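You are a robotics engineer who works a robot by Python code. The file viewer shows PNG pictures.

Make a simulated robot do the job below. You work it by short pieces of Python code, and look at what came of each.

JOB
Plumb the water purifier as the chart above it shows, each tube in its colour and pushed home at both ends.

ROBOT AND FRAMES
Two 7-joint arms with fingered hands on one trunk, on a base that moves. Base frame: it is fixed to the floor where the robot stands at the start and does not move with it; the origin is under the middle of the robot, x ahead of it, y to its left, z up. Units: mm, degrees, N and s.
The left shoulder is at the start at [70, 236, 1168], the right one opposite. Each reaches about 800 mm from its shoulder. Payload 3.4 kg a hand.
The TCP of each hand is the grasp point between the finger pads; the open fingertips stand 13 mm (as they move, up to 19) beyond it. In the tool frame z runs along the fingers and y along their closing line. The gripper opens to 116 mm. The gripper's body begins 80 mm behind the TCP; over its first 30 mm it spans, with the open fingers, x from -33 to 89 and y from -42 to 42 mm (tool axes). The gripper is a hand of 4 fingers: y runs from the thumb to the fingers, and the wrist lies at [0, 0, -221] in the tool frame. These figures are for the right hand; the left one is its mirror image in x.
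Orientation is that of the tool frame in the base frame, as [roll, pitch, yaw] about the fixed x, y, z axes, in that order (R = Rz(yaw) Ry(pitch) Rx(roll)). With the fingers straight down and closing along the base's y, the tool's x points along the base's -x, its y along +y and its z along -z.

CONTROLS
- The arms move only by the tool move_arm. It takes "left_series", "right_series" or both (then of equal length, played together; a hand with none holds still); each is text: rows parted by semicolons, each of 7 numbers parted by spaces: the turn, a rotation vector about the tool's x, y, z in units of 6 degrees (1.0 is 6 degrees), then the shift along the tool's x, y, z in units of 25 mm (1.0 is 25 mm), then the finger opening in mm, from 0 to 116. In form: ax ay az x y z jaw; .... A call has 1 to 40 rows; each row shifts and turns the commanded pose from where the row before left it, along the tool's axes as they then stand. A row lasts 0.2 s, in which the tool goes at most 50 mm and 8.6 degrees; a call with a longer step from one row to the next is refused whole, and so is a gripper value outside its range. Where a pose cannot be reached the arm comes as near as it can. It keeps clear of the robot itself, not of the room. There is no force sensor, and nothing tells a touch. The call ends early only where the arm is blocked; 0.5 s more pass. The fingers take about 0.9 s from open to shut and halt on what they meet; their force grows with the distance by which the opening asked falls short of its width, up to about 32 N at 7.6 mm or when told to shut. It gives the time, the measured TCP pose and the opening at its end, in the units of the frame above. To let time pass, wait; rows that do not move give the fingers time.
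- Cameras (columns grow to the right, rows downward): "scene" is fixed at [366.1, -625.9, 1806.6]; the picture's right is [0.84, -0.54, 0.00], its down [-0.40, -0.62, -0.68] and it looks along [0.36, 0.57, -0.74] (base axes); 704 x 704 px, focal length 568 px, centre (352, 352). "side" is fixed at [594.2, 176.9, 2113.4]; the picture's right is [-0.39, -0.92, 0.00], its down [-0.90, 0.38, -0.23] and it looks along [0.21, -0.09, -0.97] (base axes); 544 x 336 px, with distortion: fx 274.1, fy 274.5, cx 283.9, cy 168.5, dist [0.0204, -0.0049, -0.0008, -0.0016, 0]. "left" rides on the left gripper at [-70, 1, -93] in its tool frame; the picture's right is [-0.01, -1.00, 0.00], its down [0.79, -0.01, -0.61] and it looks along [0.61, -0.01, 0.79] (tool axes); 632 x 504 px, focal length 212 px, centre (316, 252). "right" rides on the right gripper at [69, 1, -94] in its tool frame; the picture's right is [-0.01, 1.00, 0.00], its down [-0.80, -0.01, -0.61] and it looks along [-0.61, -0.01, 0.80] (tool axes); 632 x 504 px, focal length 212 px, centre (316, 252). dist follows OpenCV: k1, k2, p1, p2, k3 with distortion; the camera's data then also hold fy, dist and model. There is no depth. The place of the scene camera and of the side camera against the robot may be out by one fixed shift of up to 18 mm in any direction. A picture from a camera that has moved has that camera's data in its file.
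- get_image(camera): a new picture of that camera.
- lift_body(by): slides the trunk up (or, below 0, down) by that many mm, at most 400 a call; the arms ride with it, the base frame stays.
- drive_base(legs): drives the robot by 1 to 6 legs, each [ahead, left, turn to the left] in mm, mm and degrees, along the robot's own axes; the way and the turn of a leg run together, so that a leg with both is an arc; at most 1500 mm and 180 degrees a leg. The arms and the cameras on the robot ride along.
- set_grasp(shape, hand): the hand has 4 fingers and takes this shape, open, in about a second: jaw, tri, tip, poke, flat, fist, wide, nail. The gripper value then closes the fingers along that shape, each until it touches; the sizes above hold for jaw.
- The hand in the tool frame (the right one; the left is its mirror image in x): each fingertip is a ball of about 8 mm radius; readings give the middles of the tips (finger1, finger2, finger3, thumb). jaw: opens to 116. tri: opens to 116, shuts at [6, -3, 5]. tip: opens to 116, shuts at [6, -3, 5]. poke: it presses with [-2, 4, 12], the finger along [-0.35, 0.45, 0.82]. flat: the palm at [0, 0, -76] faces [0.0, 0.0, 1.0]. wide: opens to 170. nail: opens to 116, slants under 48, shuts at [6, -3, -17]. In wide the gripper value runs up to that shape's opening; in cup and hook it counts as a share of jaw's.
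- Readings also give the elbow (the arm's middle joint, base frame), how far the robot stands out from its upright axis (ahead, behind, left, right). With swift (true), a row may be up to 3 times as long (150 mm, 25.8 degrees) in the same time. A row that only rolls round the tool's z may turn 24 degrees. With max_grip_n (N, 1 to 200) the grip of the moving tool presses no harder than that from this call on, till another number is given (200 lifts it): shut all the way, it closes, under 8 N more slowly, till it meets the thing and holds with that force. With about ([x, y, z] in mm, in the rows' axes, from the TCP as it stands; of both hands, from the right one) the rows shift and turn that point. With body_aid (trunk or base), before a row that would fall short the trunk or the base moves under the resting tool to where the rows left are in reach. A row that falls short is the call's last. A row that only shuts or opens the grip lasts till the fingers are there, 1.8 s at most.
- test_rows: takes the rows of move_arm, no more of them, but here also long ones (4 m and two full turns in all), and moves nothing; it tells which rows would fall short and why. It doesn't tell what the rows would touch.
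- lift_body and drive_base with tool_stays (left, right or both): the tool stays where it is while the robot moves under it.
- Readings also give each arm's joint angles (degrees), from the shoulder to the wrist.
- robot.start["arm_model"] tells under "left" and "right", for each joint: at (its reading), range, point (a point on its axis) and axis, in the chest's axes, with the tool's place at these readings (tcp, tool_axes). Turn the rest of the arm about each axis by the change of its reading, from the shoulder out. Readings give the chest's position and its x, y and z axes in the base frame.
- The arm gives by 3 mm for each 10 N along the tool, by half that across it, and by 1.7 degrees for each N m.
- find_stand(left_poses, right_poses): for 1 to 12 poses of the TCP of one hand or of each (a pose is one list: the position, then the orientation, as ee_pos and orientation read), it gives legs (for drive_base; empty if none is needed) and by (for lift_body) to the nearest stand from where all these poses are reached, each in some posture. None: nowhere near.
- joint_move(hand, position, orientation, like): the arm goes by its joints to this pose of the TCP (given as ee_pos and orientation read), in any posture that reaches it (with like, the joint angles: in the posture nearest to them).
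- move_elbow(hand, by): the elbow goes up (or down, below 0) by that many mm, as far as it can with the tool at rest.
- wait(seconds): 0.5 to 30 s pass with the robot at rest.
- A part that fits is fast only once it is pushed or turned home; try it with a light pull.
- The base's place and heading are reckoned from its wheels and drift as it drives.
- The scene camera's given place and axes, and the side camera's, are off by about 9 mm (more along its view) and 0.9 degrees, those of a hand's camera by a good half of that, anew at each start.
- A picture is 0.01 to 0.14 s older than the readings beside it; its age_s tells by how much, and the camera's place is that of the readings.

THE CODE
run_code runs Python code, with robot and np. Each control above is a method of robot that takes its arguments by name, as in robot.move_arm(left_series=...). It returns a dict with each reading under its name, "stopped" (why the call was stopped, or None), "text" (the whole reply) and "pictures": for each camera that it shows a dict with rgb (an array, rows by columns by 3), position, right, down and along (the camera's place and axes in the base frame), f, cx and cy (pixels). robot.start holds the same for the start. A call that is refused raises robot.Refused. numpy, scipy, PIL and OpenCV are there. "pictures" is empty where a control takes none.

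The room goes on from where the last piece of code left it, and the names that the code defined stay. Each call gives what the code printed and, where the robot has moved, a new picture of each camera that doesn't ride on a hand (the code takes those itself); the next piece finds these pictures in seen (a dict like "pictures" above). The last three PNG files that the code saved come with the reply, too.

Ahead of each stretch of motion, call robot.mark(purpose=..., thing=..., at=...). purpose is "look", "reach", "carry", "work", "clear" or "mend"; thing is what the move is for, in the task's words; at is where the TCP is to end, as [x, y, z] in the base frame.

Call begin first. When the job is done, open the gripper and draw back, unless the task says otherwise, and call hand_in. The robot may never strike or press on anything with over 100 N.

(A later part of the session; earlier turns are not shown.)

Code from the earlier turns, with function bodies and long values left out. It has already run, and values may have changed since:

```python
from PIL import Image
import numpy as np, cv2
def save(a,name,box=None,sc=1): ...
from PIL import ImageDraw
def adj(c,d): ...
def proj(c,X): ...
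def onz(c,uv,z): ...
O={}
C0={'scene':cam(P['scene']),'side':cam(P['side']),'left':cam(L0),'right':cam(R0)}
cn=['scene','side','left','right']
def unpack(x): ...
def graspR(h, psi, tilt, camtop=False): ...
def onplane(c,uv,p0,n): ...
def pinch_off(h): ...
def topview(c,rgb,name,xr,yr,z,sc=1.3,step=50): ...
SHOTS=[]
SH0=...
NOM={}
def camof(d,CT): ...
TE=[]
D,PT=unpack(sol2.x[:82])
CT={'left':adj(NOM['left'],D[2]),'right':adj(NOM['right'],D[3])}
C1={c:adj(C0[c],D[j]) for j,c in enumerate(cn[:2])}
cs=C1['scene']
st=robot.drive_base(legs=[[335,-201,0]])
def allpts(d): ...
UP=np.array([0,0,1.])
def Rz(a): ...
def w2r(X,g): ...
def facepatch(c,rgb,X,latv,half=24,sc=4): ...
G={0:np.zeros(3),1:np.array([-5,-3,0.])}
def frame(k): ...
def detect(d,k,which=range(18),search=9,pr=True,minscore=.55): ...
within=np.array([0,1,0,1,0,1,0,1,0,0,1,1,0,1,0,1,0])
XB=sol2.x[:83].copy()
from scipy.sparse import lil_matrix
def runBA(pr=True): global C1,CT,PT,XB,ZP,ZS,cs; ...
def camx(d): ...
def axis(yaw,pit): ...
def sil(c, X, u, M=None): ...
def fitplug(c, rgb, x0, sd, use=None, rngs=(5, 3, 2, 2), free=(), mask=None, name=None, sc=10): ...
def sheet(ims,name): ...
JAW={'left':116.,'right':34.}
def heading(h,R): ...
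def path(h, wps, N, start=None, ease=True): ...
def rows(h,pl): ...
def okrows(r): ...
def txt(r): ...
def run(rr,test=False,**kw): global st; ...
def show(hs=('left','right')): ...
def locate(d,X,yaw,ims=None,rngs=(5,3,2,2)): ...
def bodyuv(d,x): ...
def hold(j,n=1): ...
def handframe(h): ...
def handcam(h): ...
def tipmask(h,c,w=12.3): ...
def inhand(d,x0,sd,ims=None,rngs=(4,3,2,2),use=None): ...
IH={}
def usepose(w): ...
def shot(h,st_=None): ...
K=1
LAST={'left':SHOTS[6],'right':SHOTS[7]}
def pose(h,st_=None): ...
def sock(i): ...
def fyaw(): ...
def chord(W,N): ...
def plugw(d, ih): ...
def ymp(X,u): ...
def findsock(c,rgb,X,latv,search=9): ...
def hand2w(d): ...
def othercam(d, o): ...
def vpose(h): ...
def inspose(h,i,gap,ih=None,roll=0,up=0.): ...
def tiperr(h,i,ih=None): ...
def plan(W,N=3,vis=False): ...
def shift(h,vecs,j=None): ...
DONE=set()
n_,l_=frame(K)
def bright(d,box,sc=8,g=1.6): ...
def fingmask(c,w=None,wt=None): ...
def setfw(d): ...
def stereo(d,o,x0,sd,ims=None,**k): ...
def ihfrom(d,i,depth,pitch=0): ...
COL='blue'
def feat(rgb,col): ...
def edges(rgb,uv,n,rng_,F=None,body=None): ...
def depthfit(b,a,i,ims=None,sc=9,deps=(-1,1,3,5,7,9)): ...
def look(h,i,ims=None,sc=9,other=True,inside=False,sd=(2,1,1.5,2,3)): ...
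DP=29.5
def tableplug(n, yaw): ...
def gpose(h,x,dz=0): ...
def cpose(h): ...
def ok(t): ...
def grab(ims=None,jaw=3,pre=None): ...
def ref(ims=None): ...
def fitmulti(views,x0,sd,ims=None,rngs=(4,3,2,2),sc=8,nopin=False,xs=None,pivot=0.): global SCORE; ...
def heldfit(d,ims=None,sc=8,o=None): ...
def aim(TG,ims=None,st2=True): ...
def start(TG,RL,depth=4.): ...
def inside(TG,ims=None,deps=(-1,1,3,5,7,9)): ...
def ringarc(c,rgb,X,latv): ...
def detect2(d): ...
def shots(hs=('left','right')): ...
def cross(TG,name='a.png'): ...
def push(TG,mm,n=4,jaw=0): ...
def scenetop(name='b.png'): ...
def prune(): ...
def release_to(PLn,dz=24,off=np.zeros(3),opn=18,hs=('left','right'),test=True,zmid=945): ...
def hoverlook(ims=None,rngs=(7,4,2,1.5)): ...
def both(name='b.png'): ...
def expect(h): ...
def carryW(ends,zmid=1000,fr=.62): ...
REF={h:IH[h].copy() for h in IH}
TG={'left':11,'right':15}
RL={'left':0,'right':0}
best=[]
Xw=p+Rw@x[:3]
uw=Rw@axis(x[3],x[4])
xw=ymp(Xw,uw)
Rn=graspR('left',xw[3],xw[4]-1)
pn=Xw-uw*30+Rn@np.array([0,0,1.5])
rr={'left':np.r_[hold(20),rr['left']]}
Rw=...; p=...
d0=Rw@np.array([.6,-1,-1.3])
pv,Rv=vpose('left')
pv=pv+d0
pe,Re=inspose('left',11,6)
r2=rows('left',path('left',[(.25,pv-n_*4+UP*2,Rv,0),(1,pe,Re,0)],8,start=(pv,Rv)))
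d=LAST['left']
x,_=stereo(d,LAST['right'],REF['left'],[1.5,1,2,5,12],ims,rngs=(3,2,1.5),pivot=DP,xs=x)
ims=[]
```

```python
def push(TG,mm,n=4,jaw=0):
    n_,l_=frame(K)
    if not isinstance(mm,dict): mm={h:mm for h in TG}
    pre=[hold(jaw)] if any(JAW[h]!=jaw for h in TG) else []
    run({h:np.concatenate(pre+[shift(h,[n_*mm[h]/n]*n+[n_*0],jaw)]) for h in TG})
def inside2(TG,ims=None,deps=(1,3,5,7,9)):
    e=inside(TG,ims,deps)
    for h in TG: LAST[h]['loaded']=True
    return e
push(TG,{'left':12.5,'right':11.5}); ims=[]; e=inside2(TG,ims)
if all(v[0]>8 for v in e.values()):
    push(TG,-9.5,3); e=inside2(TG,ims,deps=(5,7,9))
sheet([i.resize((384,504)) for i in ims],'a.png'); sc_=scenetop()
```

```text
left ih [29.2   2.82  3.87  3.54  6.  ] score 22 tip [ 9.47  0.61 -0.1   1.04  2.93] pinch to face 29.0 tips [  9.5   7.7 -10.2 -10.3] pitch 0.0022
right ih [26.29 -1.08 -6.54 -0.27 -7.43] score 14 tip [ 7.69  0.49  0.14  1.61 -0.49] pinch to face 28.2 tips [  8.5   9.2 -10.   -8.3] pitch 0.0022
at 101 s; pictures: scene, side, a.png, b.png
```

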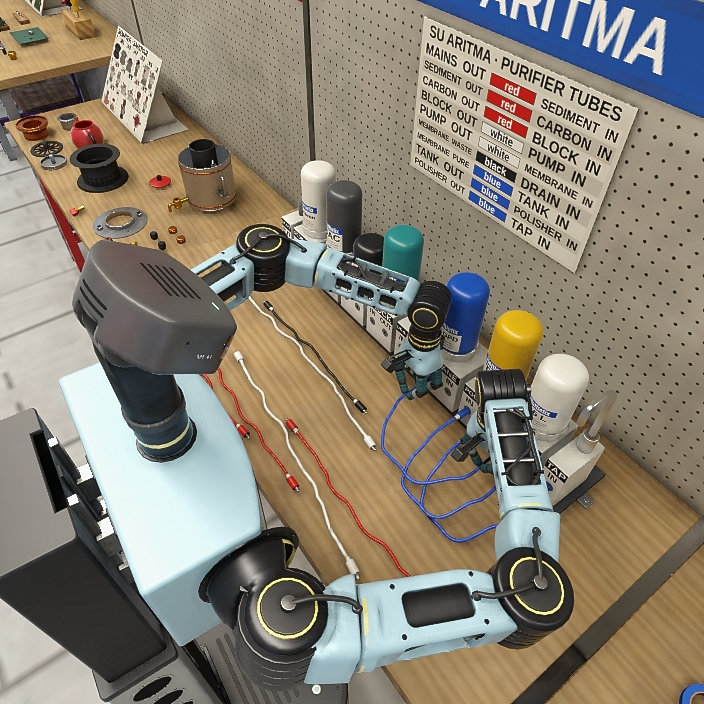

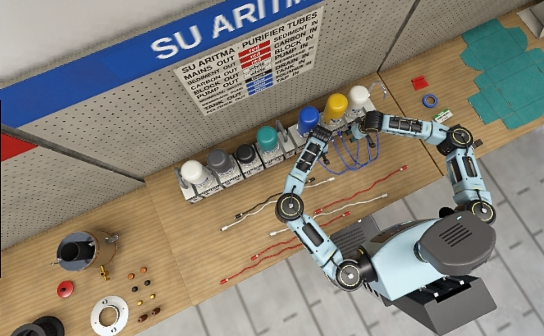

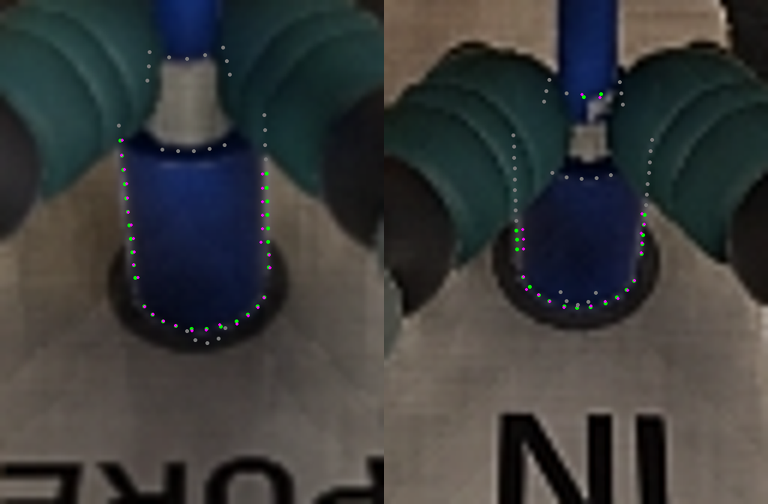

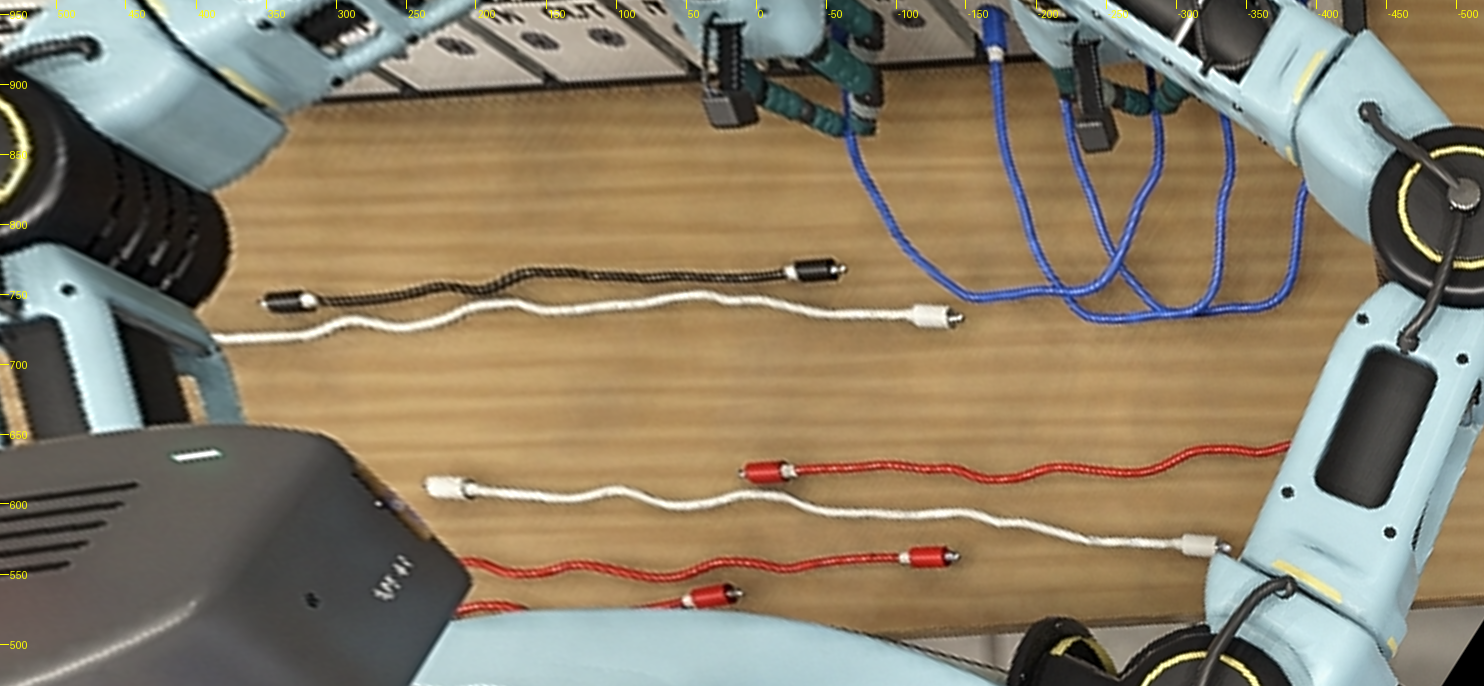

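```python
cross(TG)
```

```text
left [28.43  2.87  4.45  3.28  3.11] [0.17 0.13 0.24 0.71 1.9 ] [8.74 0.65 0.07 0.79 0.04] 29 ['s7', 's8', 's9', 's11', 's14']
right [ 28.05  -1.35  -7.63  -3.03 -10.56] [0.18 0.17 0.19 1.31 1.11] [ 9.56 -0.14 -1.22 -1.11 -3.62] 24 ['s12', 's15']
at 101 s; pictures: t.png, a.png
```

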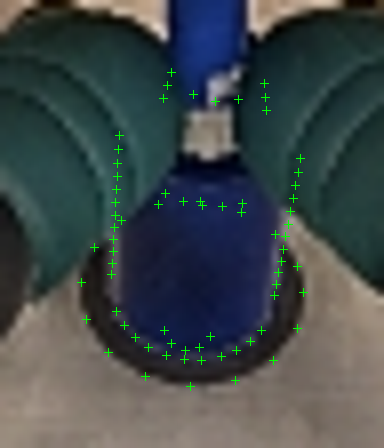

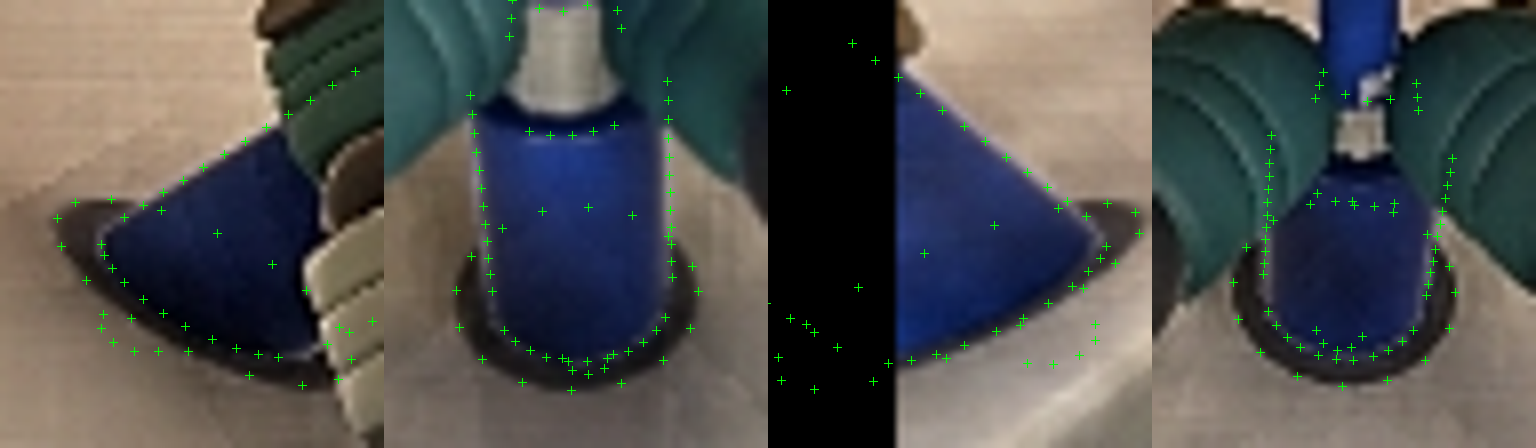

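```python
def depth1(d,i,col=None,ims=None):
    # depth of a plug that is on the socket's axis, from its front rim alone
    col=col or COL; c=camx(d); n_,l_=frame(d['k']); S=w2r(PT[f's{i}'],G[d['k']])
    if f's{i}' in d['obs']: S=onplane(c,d['obs'][f's{i}'],S,n_)
    F=feat(d['rgb'],col); res=[]
    for dp in np.arange(-1,11.1,1.):
        uv,n,tag=sil(c,S+n_*(dp-9),n_); k=np.where(tag=='front')[0][1:-1]
        E,g=edges(d['rgb'],uv[k],n[k],1.2,F,np.ones(len(k),bool))
        uv2=sil(c,S+n_*(dp-8),n_)[0][k]; sl=((uv2-uv[k])*n[k]).sum(1); dd=((E-uv[k])*n[k]).sum(1)/sl
        res.append((np.median(g),dp+np.median(dd)))
    res.sort(key=lambda t:-t[0]); dp=res[0][1]
    if ims is not None:
        m=proj(c,S).astype(int); uv,n,tag=sil(c,S+n_*(dp-9),n_)
        box=(m[0]-24,m[1]-36,m[0]+24,m[1]+20); im=bright(d,box,8,1.6); dr=ImageDraw.Draw(im)
        for p in uv[tag=='front']:
            A=(p-box[:2])*8; dr.ellipse([A[0]-1.5,A[1]-1.5,A[0]+1.5,A[1]+1.5],fill=(0,255,0))
        ims.append(im)
    return dp
print([depth1(LAST[h],TG[h]) for h in TG])
push(TG,-9.5,3); shots(); ims=[]
for h in TG: LAST[h]['loaded']=True
print([depth1(LAST[h],TG[h],ims=ims) for h in TG],st['chest axes'][0][2]); sheet(ims,'a.png')
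topview(cs,sc_,'b.png',(690,810),(-160,440),844,2.5,20)
```

```text
[np.float64(8.169367927382552), np.float64(7.713131053824176)]
[np.float64(8.691085669914143), np.float64(8.254584793078472)] -0.0042
at 102 s; pictures: scene, side, a.png, b.png
```

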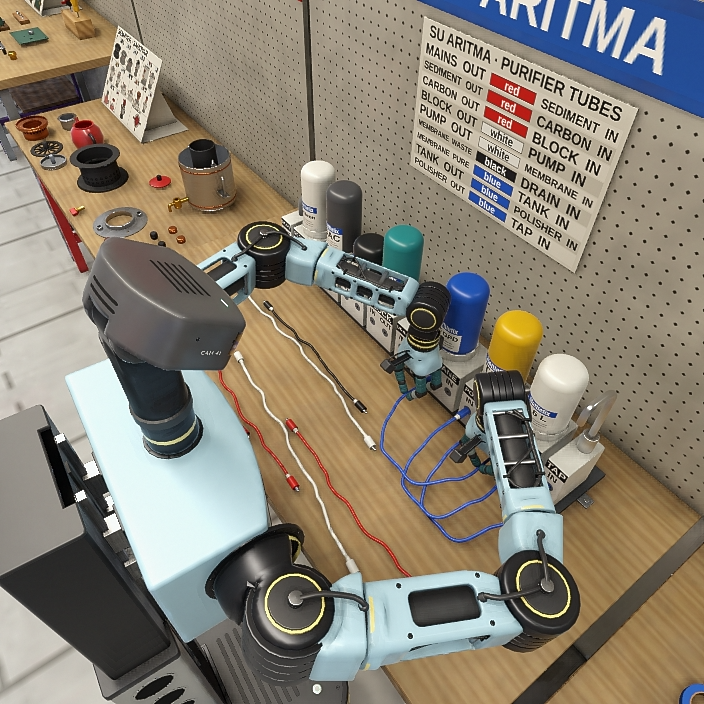

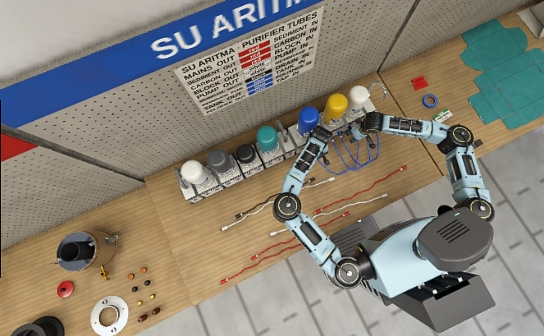

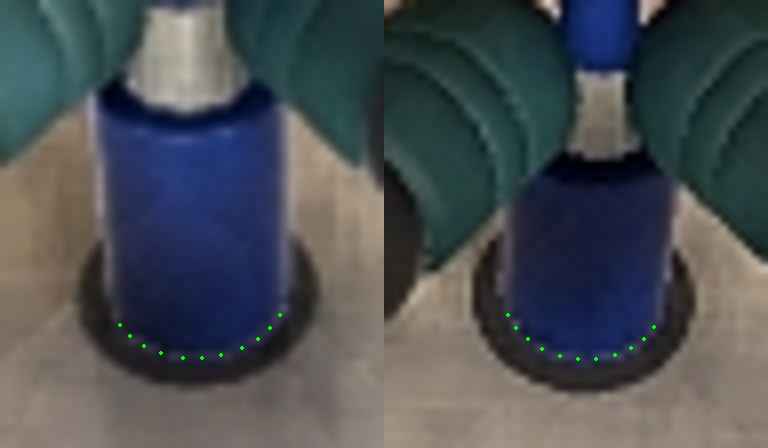

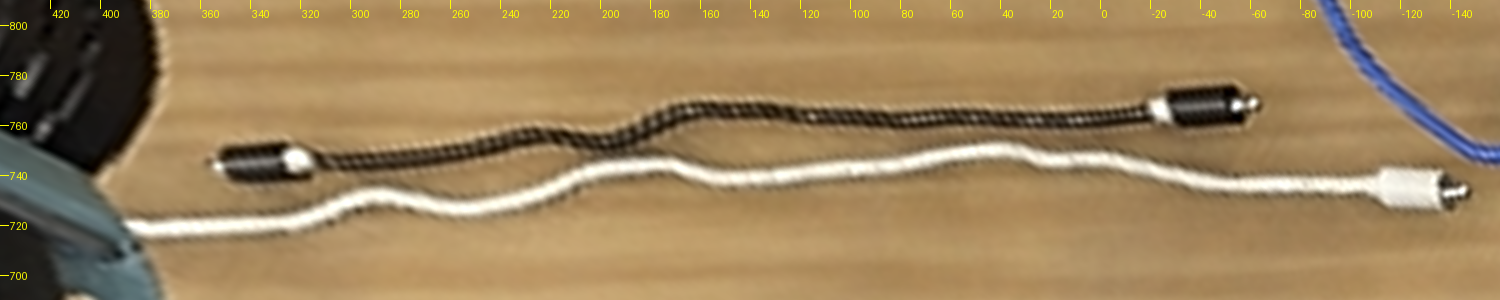

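```python
prune()
TILT=.5; COL='black'
def feat(rgb,col):
    f=rgb.astype(float); R_,G_,B_=f[...,0],f[...,1],f[...,2]; s_=f.sum(-1)+30
    if col=='blue': return np.clip((B_-np.maximum(R_,G_))/s_*400,0,70)
    if col=='red': return np.clip(((R_-1.5*G_)/s_)*400,0,100)
    if col=='black': return -40*np.log(s_/3)
    if col=='white': return 60*np.log(B_+10)
    return None
PL={'left':tableplug('kL',93.5),'right':tableplug('kR',-86.5)}; PL['left'][1]-=3
off=np.array([0,245,0.])
rr=release_to(PL,dz=50,off=off,opn=18); t=run(rr,test=True)
def drive(off):
    global st,K
    hd=st['robot x, y, heading'][2]; v=Rz(-hd)@off
    st=robot.drive_base(legs=[[float(v[0]),float(v[1]),0]]); print(st['robot x, y, heading'],st['stopped'])
    K+=1; G[K]=G[K-1].copy()
def reloc(search=11):
    for h in ('left','right'):
        d=shot(h); detect(d,K,search=search,which=[k for k in range(18) if k not in DONE],minscore=.7)
    return sum(len(LAST[h]['obs']) for h in LAST)
if ok(t):
    robot.mark(purpose='reach',thing='black tube',at=list(gpose('right',PL['right'])[0]))
    run(rr); drive(off); print(reloc()); show()
    save(LAST['left']['rgb'],'l.png',None,2);save(LAST['right']['rgb'],'r.png',None,2)
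```

```text
test: every row is in reach
left fingertips at the last pose, as now bent (base frame): [[750.0, 36.0, 898.0], [746.0, 74.0, 900.0], [728.0, 73.0, 899.0], [731.0, 35.0, 898.0]]
right fingertips at the last pose, as now bent (base frame): [[767.0, -227.0, 900.0], [771.0, -265.0, 899.0], [752.0, -266.0, 899.0], [751.0, -228.0, 900.0]]
[333.9, 43.7, 0.5] None
left 3 [ 44.   240.14] d [0.24 0.13] r 9.93 n 48 rms 0.06 sc 0.98
right 9 [589.86 235.7 ] d [0.64 1.01] r 9.94 n 48 rms 0.05 sc 0.98
2
left pinch [737.75 320.71 898.83] head/tilt [93.94  0.35] roll -0.17 w 19.6 q [  96   66 -104  120   87  -82   58]
right pinch [762.55 -18.18 899.45] head/tilt [-86.11   0.29] roll -0.08 w 18.4 q [ 74  27 -80 104  76 -96  72]
at 112 s; pictures: scene, side, l.png, r.png
```

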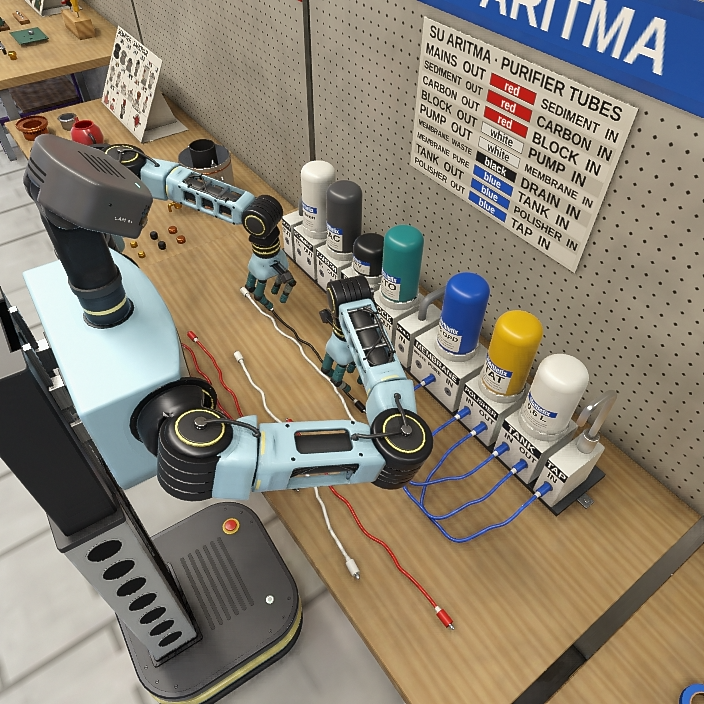

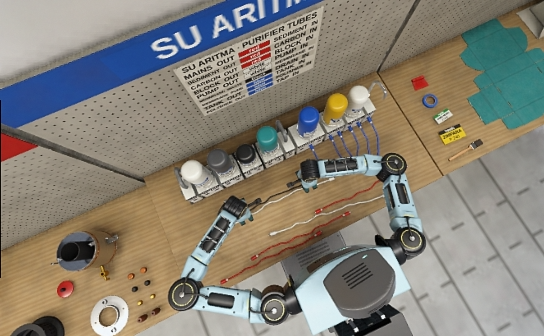

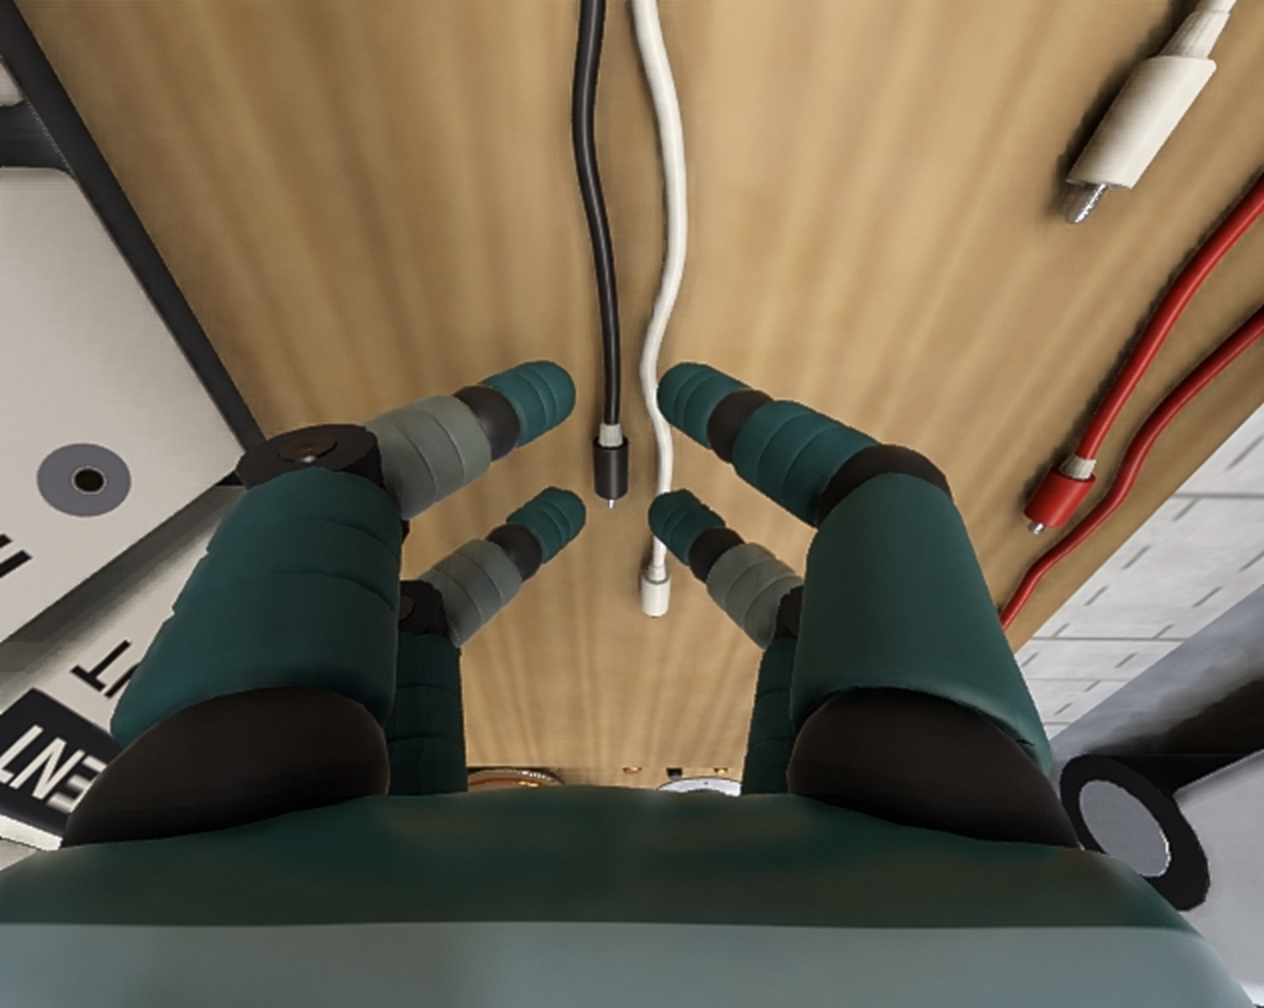

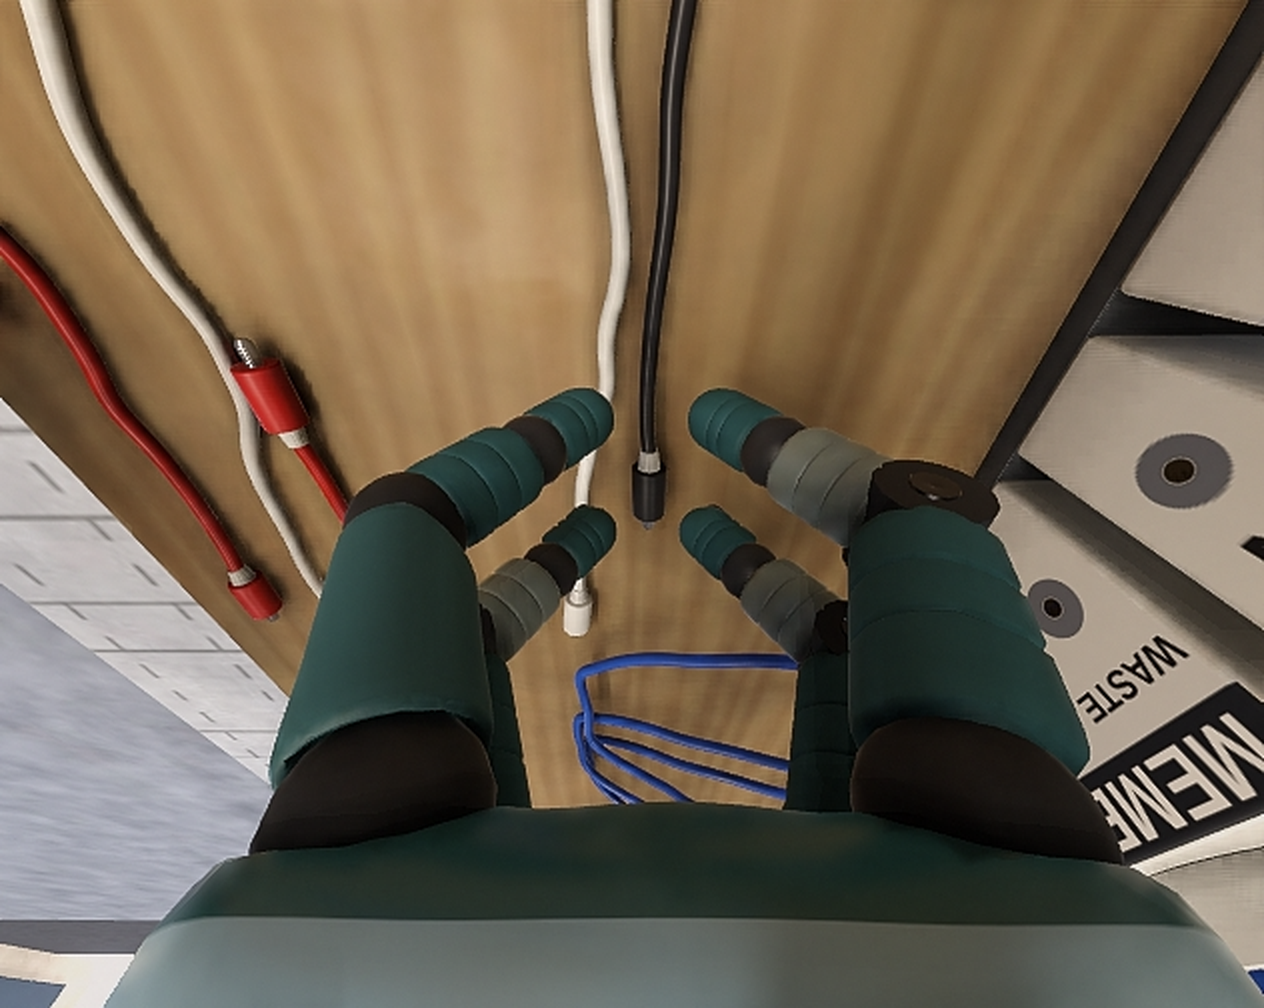

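```python
from scipy.optimize._numdiff import approx_derivative,group_columns
def runBA(pr=True):
    global XB,PT,CT,C1,cs,ZP,ZS
    ds=[d for d in SH0+SHOTS if d.get('obs') and not d.get('skip')]
    ks=list(range(1,K+1))
    x0=np.r_[XB,np.concatenate([G[k] for k in ks]),np.concatenate([d.get('e',np.zeros(6)) for d in ds])]
    o=83+3*len(ks)
    TEv=[(h,X,np.c_[(E-[316,252])/NOM[h]['f'],np.ones(len(E))]) for h,X,E in TE]
    def f(x,blocks=None):
        D,pts=unpack(x[:82]); r=[]; ct={'left':adj(NOM['left'],D[2]),'right':adj(NOM['right'],D[3])}
        for j,c in enumerate(cn[:2]):
            cc=adj(C0[c],D[j]); r.append(D[j]/np.array([8,8,12,.7,.7,.7]))
            r.append(((proj(cc,np.array([pts[n] for n in O[c]]))-np.array(list(O[c].values())))/0.4).ravel())
        r.append((D[2:]/np.array([5,5,7,.5,.5,.5])).ravel())
        for h,X,E in TEv:
            dd=E@ct[h]['R'].T; dd/=np.linalg.norm(dd,axis=1)[:,None]; v=X-ct[h]['p']
            r.append((np.linalg.norm(np.cross(dd,v),axis=1)-x[82])/0.7)
        r.append([(x[82]-8)/.3])
        dy=-np.diff(x[64:82])*np.hypot(1,x[27]); r.append((dy[within==1]-dy[within==1].mean())/.1); r.append((dy[within==0]-dy[within==0].mean())/.15)
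        gs=np.r_[np.zeros(3),x[83:o]].reshape(-1,3); r.append((np.diff(gs,axis=0)/[6,6,.4]).ravel())
        n0=sum(len(a) for a in r)
        for k,d in enumerate(ds):
            g=gs[d['k']]; e=x[o+6*k:o+6*k+6]; cc=adj(camof(d,ct),e)
            w=np.array([(.25 if n[0]=='s' and d['k']>0 else .5) for n in d['obs']])[:,None]
            b=np.r_[e/np.array([.55,.55,.55,.12,.12,.12]),((proj(cc,w2r(np.array([pts[n] for n in d['obs']]),g))-np.array(list(d['obs'].values())))/w).ravel()]
            r.append(b)
            if blocks is not None: blocks.append((n0,len(b),k,d['k'])); n0+=len(b)
        return np.concatenate(r)
    bl=[];r0=f(x0,bl); Sp=lil_matrix((len(r0),len(x0)),dtype=int); Sp[:,:o]=1
    for a,n,k,kk in bl: Sp[a:a+n,o+6*k:o+6*k+6]=1
    Sp=Sp.tocsr(); grp=group_columns(Sp); x=x0
    for it in range(3):
        r=f(x)
        if it<2: J=approx_derivative(f,x,method='2-point',abs_step=1e-5,sparsity=(Sp,grp)).toarray()
        w=1/np.sqrt(np.maximum(1,np.abs(r)/2.5)); Jw=J*w[:,None]
        x=x-np.linalg.solve(Jw.T@Jw,Jw.T@(r*w))
    r=f(x); XB=x[:83]; D,PT=unpack(x[:82]); CT={'left':adj(NOM['left'],D[2]),'right':adj(NOM['right'],D[3])}
    C1={c:adj(C0[c],D[j]) for j,c in enumerate(cn[:2])}; cs=C1['scene']
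    for i,k in enumerate(ks): G[k]=x[83+3*i:86+3*i].copy()
    for k,d in enumerate(ds): d['e']=x[o+6*k:o+6*k+6].copy()
    ZP,ZS=x[24],x[25]
    if pr: print('rms %.2f max %.1f'%(np.sqrt(np.mean(r**2)),np.abs(r).max()),'ZP,ZS',x[24:26],'G',G[K],'n',len(ds))
def plugfits(ims=None):
    for h in ('left','right'):
        d=LAST[h]; c=camx(d); x0=PL[h].copy(); x0[2]=ZP; best=[]
        for da in (-5,0,5):
          for dl in (-4,0,4):
            xs=x0.copy(); xs[:3]+=da*axis(x0[3],0)+dl*axis(x0[3]+90,0)
            x,sd=fitmulti([(c,d['rgb'],lambda uv:np.ones(len(uv)),.45)],x0,[6,6,.05,8,.1],None,rngs=(4,3,2),xs=xs); best.append((SCORE,x))
        best.sort(key=lambda t:-t[0])
        x,sd=fitmulti([(c,d['rgb'],lambda uv:np.ones(len(uv)),.45)],x0,[6,6,.05,8,.1],ims,rngs=(2,1.5),xs=best[0][1],sc=7)
        print(h,x,x-PL[h],'score %.0f'%SCORE,list(d['obs'])); PL[h]=x
for h in LAST: detect2(LAST[h])
runBA(); ims=[]; plugfits(ims); sheet(ims,'a.png')
def tipplot(GP,opn,name):
    ims=[]
    for h,(p,R) in GP.items():
        d=LAST[h]; xr=(p[0]-50,p[0]+50); yr=(p[1]-70,p[1]+70); sc=5
        im=Image.fromarray(topview(camx(d),d['rgb'],None,xr,yr,845,sc)); dr=ImageDraw.Draw(im)
        for tx in (-19,19):
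            for sg in (-1,1):
                X=p+R@(np.array([tx,sg*(opn/2+8),5])-pinch_off(h)); u=(yr[1]-X[1])*sc;v=(xr[1]-X[0])*sc
                dr.ellipse([u-8*sc,v-8*sc,u+8*sc,v+8*sc],outline=(0,255,0)); dr.ellipse([u-2,v-2,u+2,v+2],fill=(0,255,0))
        ims.append(im)
    sheet(ims,name)
GP={}
for h,dy in (('left',9),('right',-9)):
    p,R=gpose(h,PL[h]); GP[h]=(p+[.8,0,0]-axis(PL[h][3],0)*.8,graspR(h,PL[h][3]+dy,TILT))
tipplot(GP,13,'b.png')
```

```text
rms 0.49 max 3.7 ZP,ZS [848.12 900.39] G [-0.81  6.08  0.42] n 25
left [739.97 347.59 848.12  94.03   0.  ] [ 1.48 -1.11  0.02  0.19  0.  ] score 32 ['s3']
right [766.54 -50.08 848.12 -85.79   0.  ] [ 1.15 -0.37  0.02  0.37  0.  ] score 34 ['s9', 's10']
at 112 s; pictures: a.png, b.png
```

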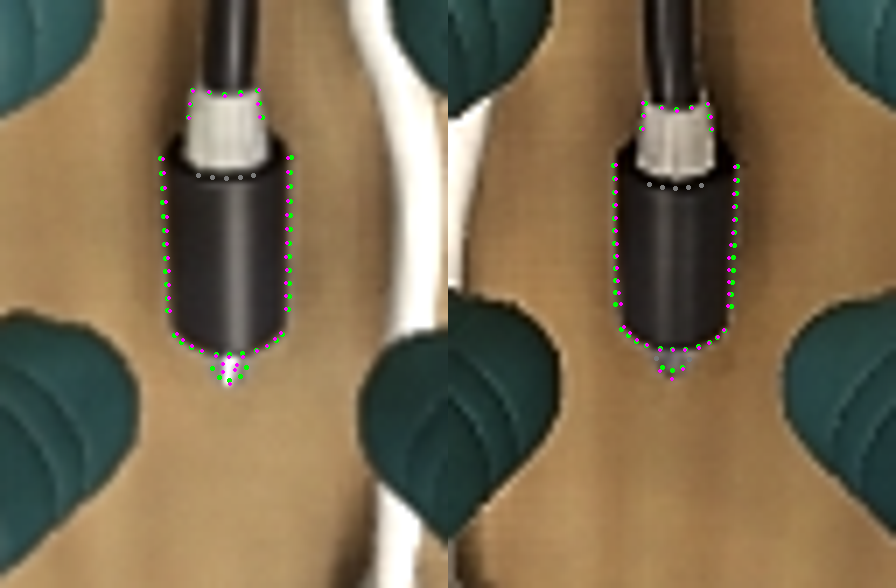

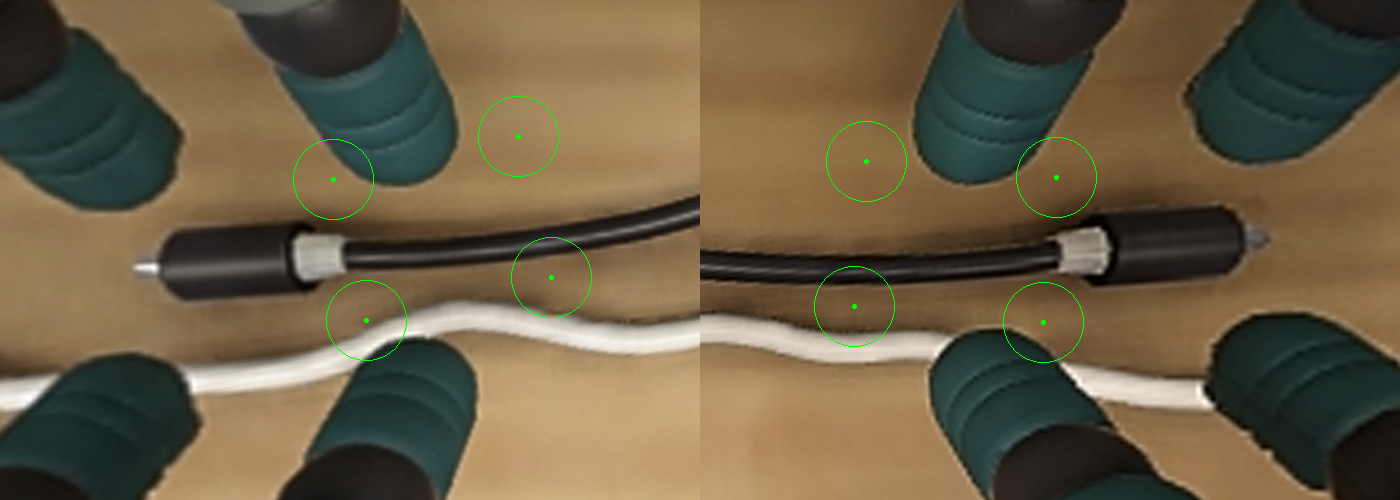

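```python
GP={}
for h,dy,dx in (('left',5,2.2),('right',-9,.8)):
    p,R=gpose(h,PL[h]); GP[h]=(p+[dx,0,-.4],graspR(h,PL[h][3]+dy,TILT))
def grab(GP=None,ims=None,jaw=3,opn=None):
    GP=GP or {h:gpose(h,PL[h]) for h in PL}
    W={h:[(.6,GP[h][0]+UP*13,GP[h][1],opn or JAW[h]),(1,*GP[h],opn or JAW[h])] for h in GP}
    rr=plan(W,6,vis=True); rr={h:np.r_[rr[h],hold(opn or JAW[h]),hold(jaw)] for h in rr}
    run(rr); ref(ims)
def ref(ims=None):
    for h in PL:
        d=shot(h); p,R=pose(h); best=[]
        for yw in (-9,-4,0,4,9):
            x,_=stereo(d,None,[DP,0,ZP-p[2],0,0],[3,2,.3,8,1],None,rngs=(4,3,2),pivot=DP,xs=[DP,DP*np.radians(yw),ZP-p[2],yw,0]); best.append((SCORE,x))
        best.sort(key=lambda t:-t[0])
        IH[h],sd=stereo(d,None,[DP,0,ZP-p[2],0,0],[3,2,.3,8,1],ims,rngs=(2,1.5),sc=7,pivot=DP,xs=best[0][1]); REF[h]=IH[h].copy()
        print(h,'ih',IH[h],'score %.0f'%SCORE,'pinch',p,'tips',d['tips'][:,1],d['tips'][:,2])
ims=[]; grab(GP,ims,opn=12.5)
sheet([bright(LAST['left'],(240,110,380,320),4,1.1),bright(LAST['right'],(255,120,395,330),4,1.3)],'b.png'); sheet(ims,'a.png')
```

```text
left ih [30.1  -0.43 -1.16 -2.99 -1.12] score 19 pinch [744.76 316.88 848.44] tips [ 7.   9.  -9.5 -8.1] [3.3 3.5 3.7 3.9]
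right ih [28.9   0.26 -1.09  2.72 -1.  ] score 20 pinch [765.94 -22.06 848.49] tips [ 4.2  9.3 -8.8 -7.3] [0.9 3.6 3.8 1.8]
at 114 s; pictures: scene, side, b.png, a.png
```

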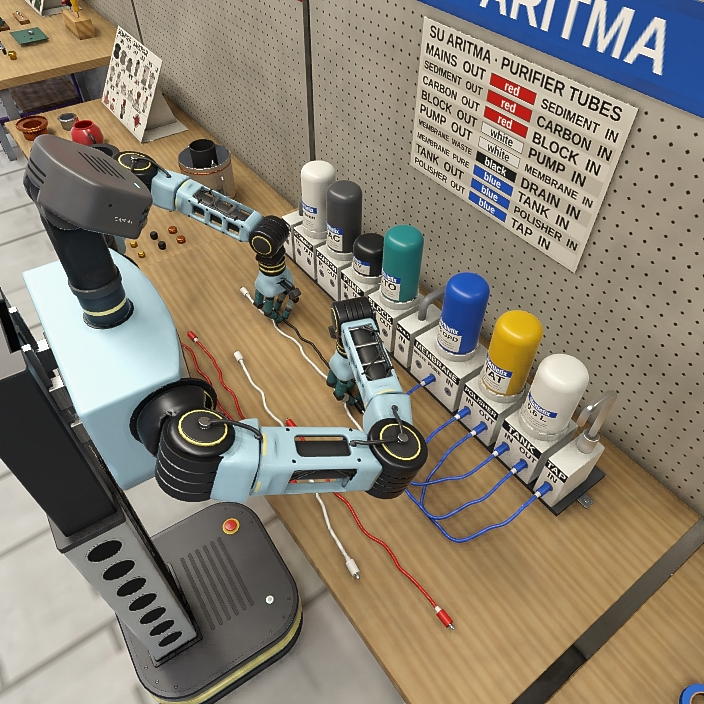

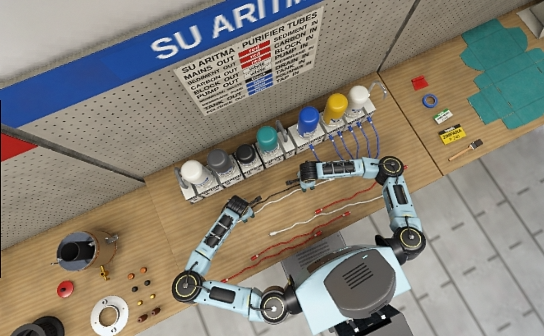

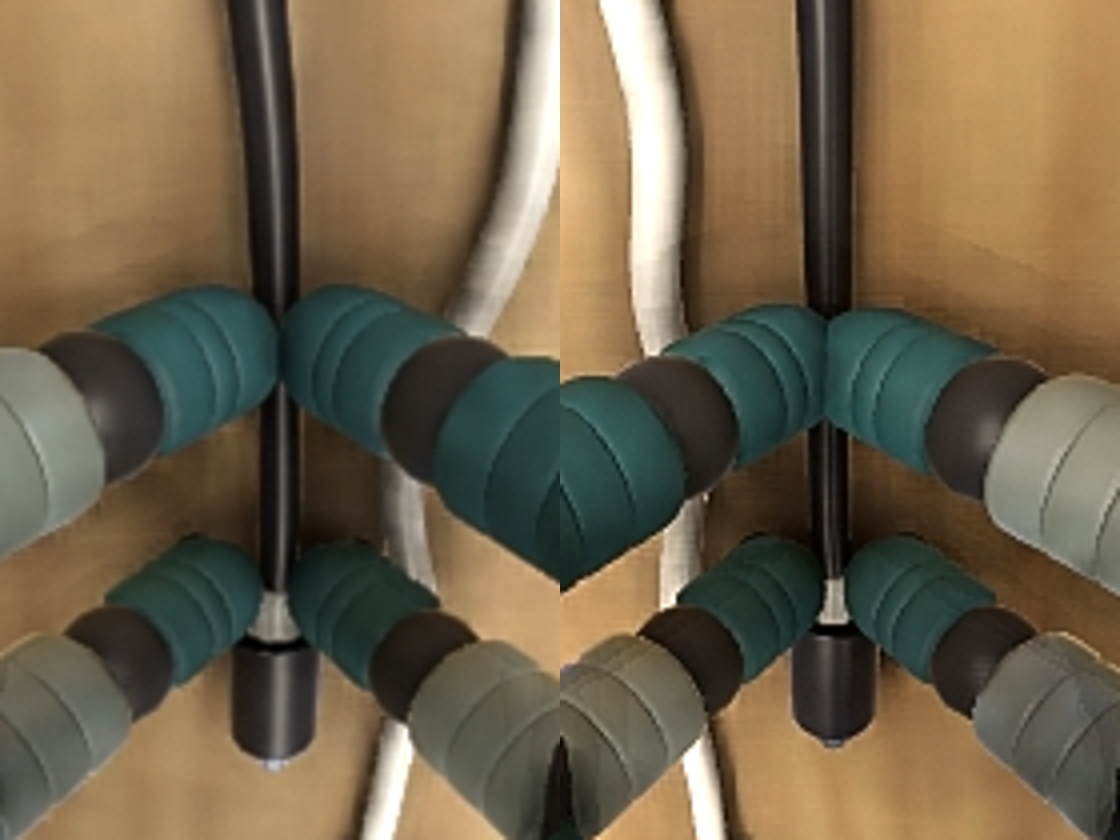

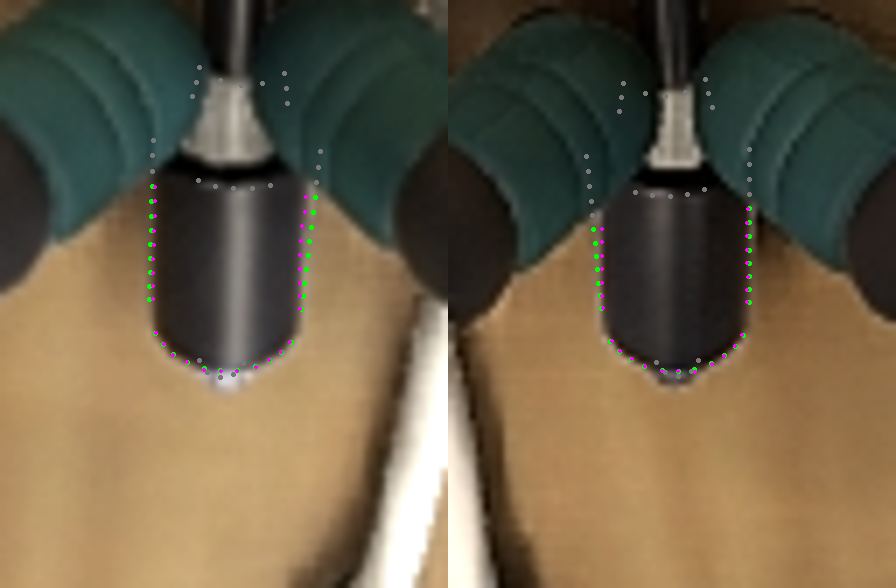

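```python
TG={'right':10}; RL={'left':0,'right':0}
for h in JAW: JAW[h]=0
def expect(h,pit=-1):
    r=REF[h]; neck=r[:3]-DP*axis(r[3],r[4]); return np.r_[neck+DP*axis(r[3]*.5,pit)+[0,0,-.3],r[3]*.5,pit]
n_,l_=frame(K)
er,Er=inspose('right',10,20,expect('right'))
W=carryW({'right':(er,Er),'left':(er+l_*185-n_*8+UP*2,graspR('left',fyaw(),3))},zmid=965)
rr=plan(W,12); N=len(rr['left']); print(N,chord(W,N)); rr={h:np.r_[hold(0),rr[h]] for h in rr}; t=run(rr,test=True)
def heldfit(d,ims=None,sc=8,o=None):
    h=d['h']; r=REF[h]; neck=r[:3]-DP*axis(r[3],r[4]); best=[]
    for pit in (-12,-6,0,6,12,18,26):
      for yw in (-7,0,7):
        x,_=stereo(d,o,r,[.5,.8,.8,7,15],None,rngs=(3,2),pivot=DP,xs=np.r_[neck+DP*axis(yw,pit),yw,pit]); best.append((SCORE,x))
    best.sort(key=lambda t:-t[0])
    return stereo(d,o,r,[.5,.8,.8,7,15],ims,rngs=(2,1.5),pivot=DP,xs=best[0][1],sc=sc)
if ok(t):
    robot.mark(purpose='carry',thing='black tube',at=list(er))
    run(rr); shots(); ims=[]; aim({'left':9,'right':10},ims); show(); both(); sheet(ims,'a.png')
```

```text
24 [264. 263. 261. 258. 254. 250. 246. 240. 233. 226. 219. 213. 208. 204. 201. 198. 195. 193. 192. 190. 188. 187. 186. 185. 184.]
test: every row is in reach
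left fingertips at the last pose, as now bent (base frame): [[791.0, 130.0, 904.0], [829.0, 131.0, 905.0], [828.0, 149.0, 905.0], [790.0, 145.0, 903.0]]
right fingertips at the last pose, as now bent (base frame): [[810.0, -42.0, 903.0], [848.0, -36.0, 902.0], [848.0, -54.0, 903.0], [810.0, -54.0, 903.0]]
left ih [30.45  0.9   0.58 -1.1   2.99] [30.7   1.    0.49 -0.12  2.24] score 23/33 tip [-26.57 130.4    4.95  -0.09   4.46] socks ['s2', 's3', 's6', 's7', 's10'] tips [ 6.2  9.3 -9.5 -5.9]
right ih [25.19 -0.49 14.4   1.5  29.59] [25.19 -0.49 14.4   1.5  29.59] score 2/1 tip [-25.71   0.04  18.86  -0.21  30.47] socks ['s6', 's7', 's10'] tips [ 3.8  5.6 -4.2 -4.6]
left pinch [828.77 139.54 902.13] head/tilt [3.97 2.65] roll -0.08 w 2.6 q [ 92  31 -99  98  88 -81 -19]
right pinch [849.47 -44.52 900.25] head/tilt [2.28 1.43] roll 0.28 w 0.0 q [ 77  31 -80  94  77 -92 -30]
at 121 s; pictures: scene, side, b.png, a.png
```

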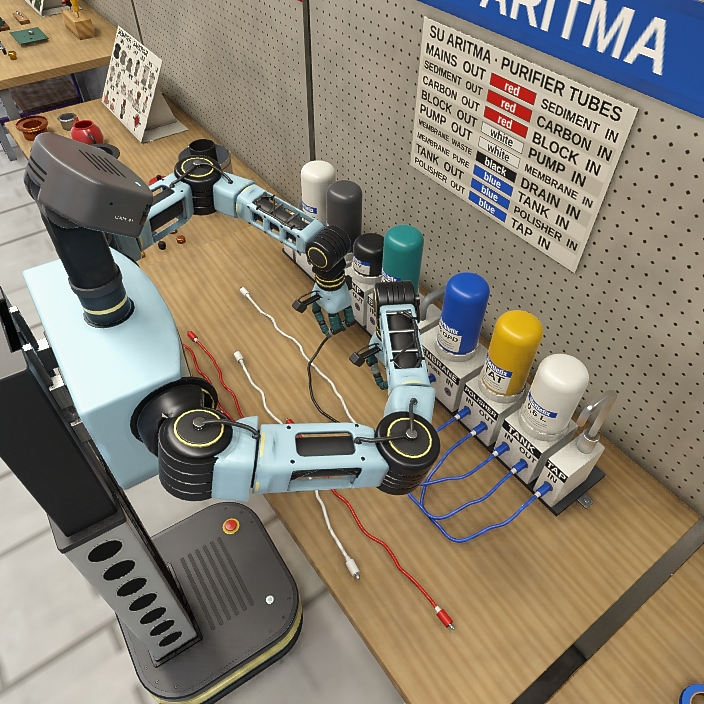

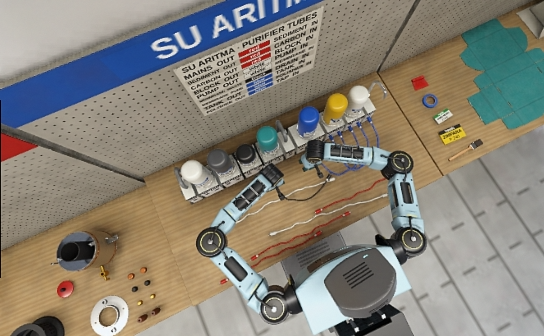

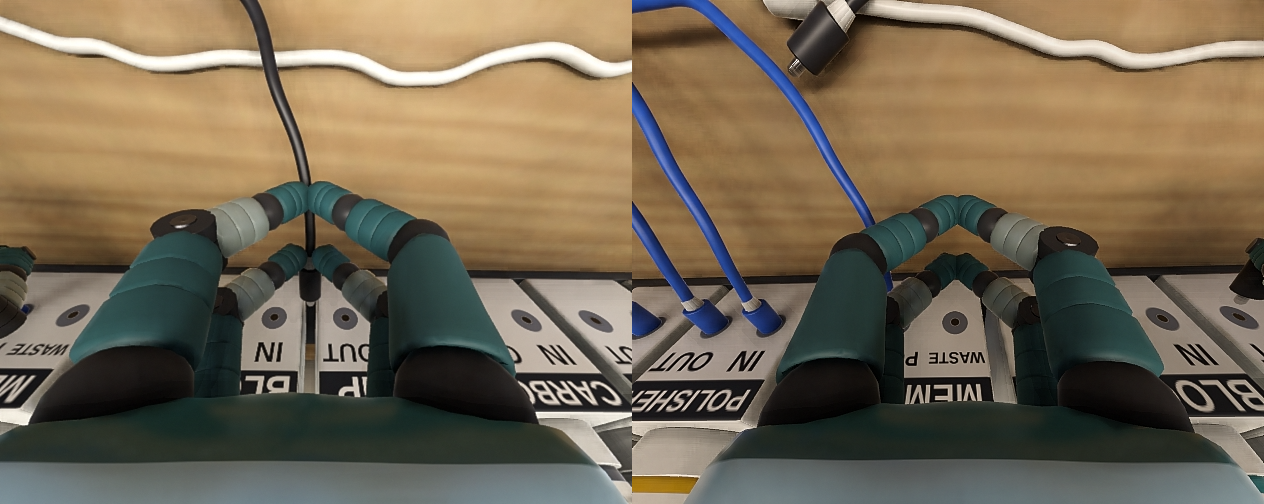

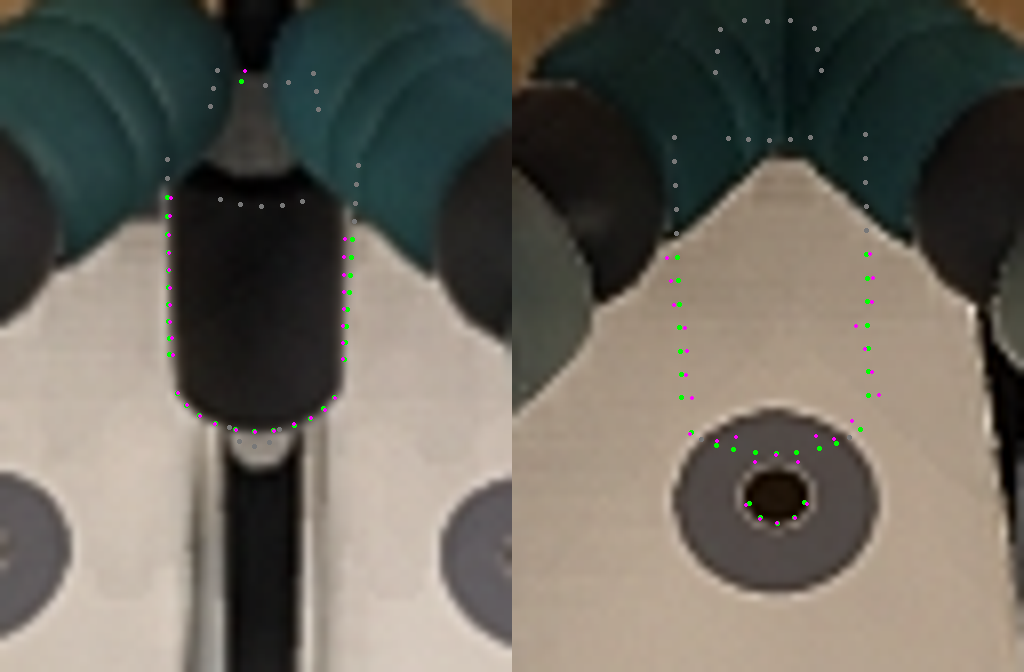

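```python
d=LAST['right']
topview(camx(d),d['rgb'],'a.png',(700,860),(-200,60),848,5,20)
sd_=robot.get_image(camera='side')['pictures']['side']['rgb']; sc_=robot.get_image(camera='scene')['pictures']['scene']['rgb']
topview(C1['side'],sd_,'b.png',(640,900),(-220,200),846,3,20)
print(onz(camx(d),(795-632,68),ZP),onz(camx(d),(808-632,57),ZP),onz(camx(d),(832-632,20),ZP))
```

```text
[ 757.93 -133.54  848.15] [ 753.34 -125.07  848.15] [ 739.72 -108.72  848.15]
at 121 s; pictures: a.png, b.png
```

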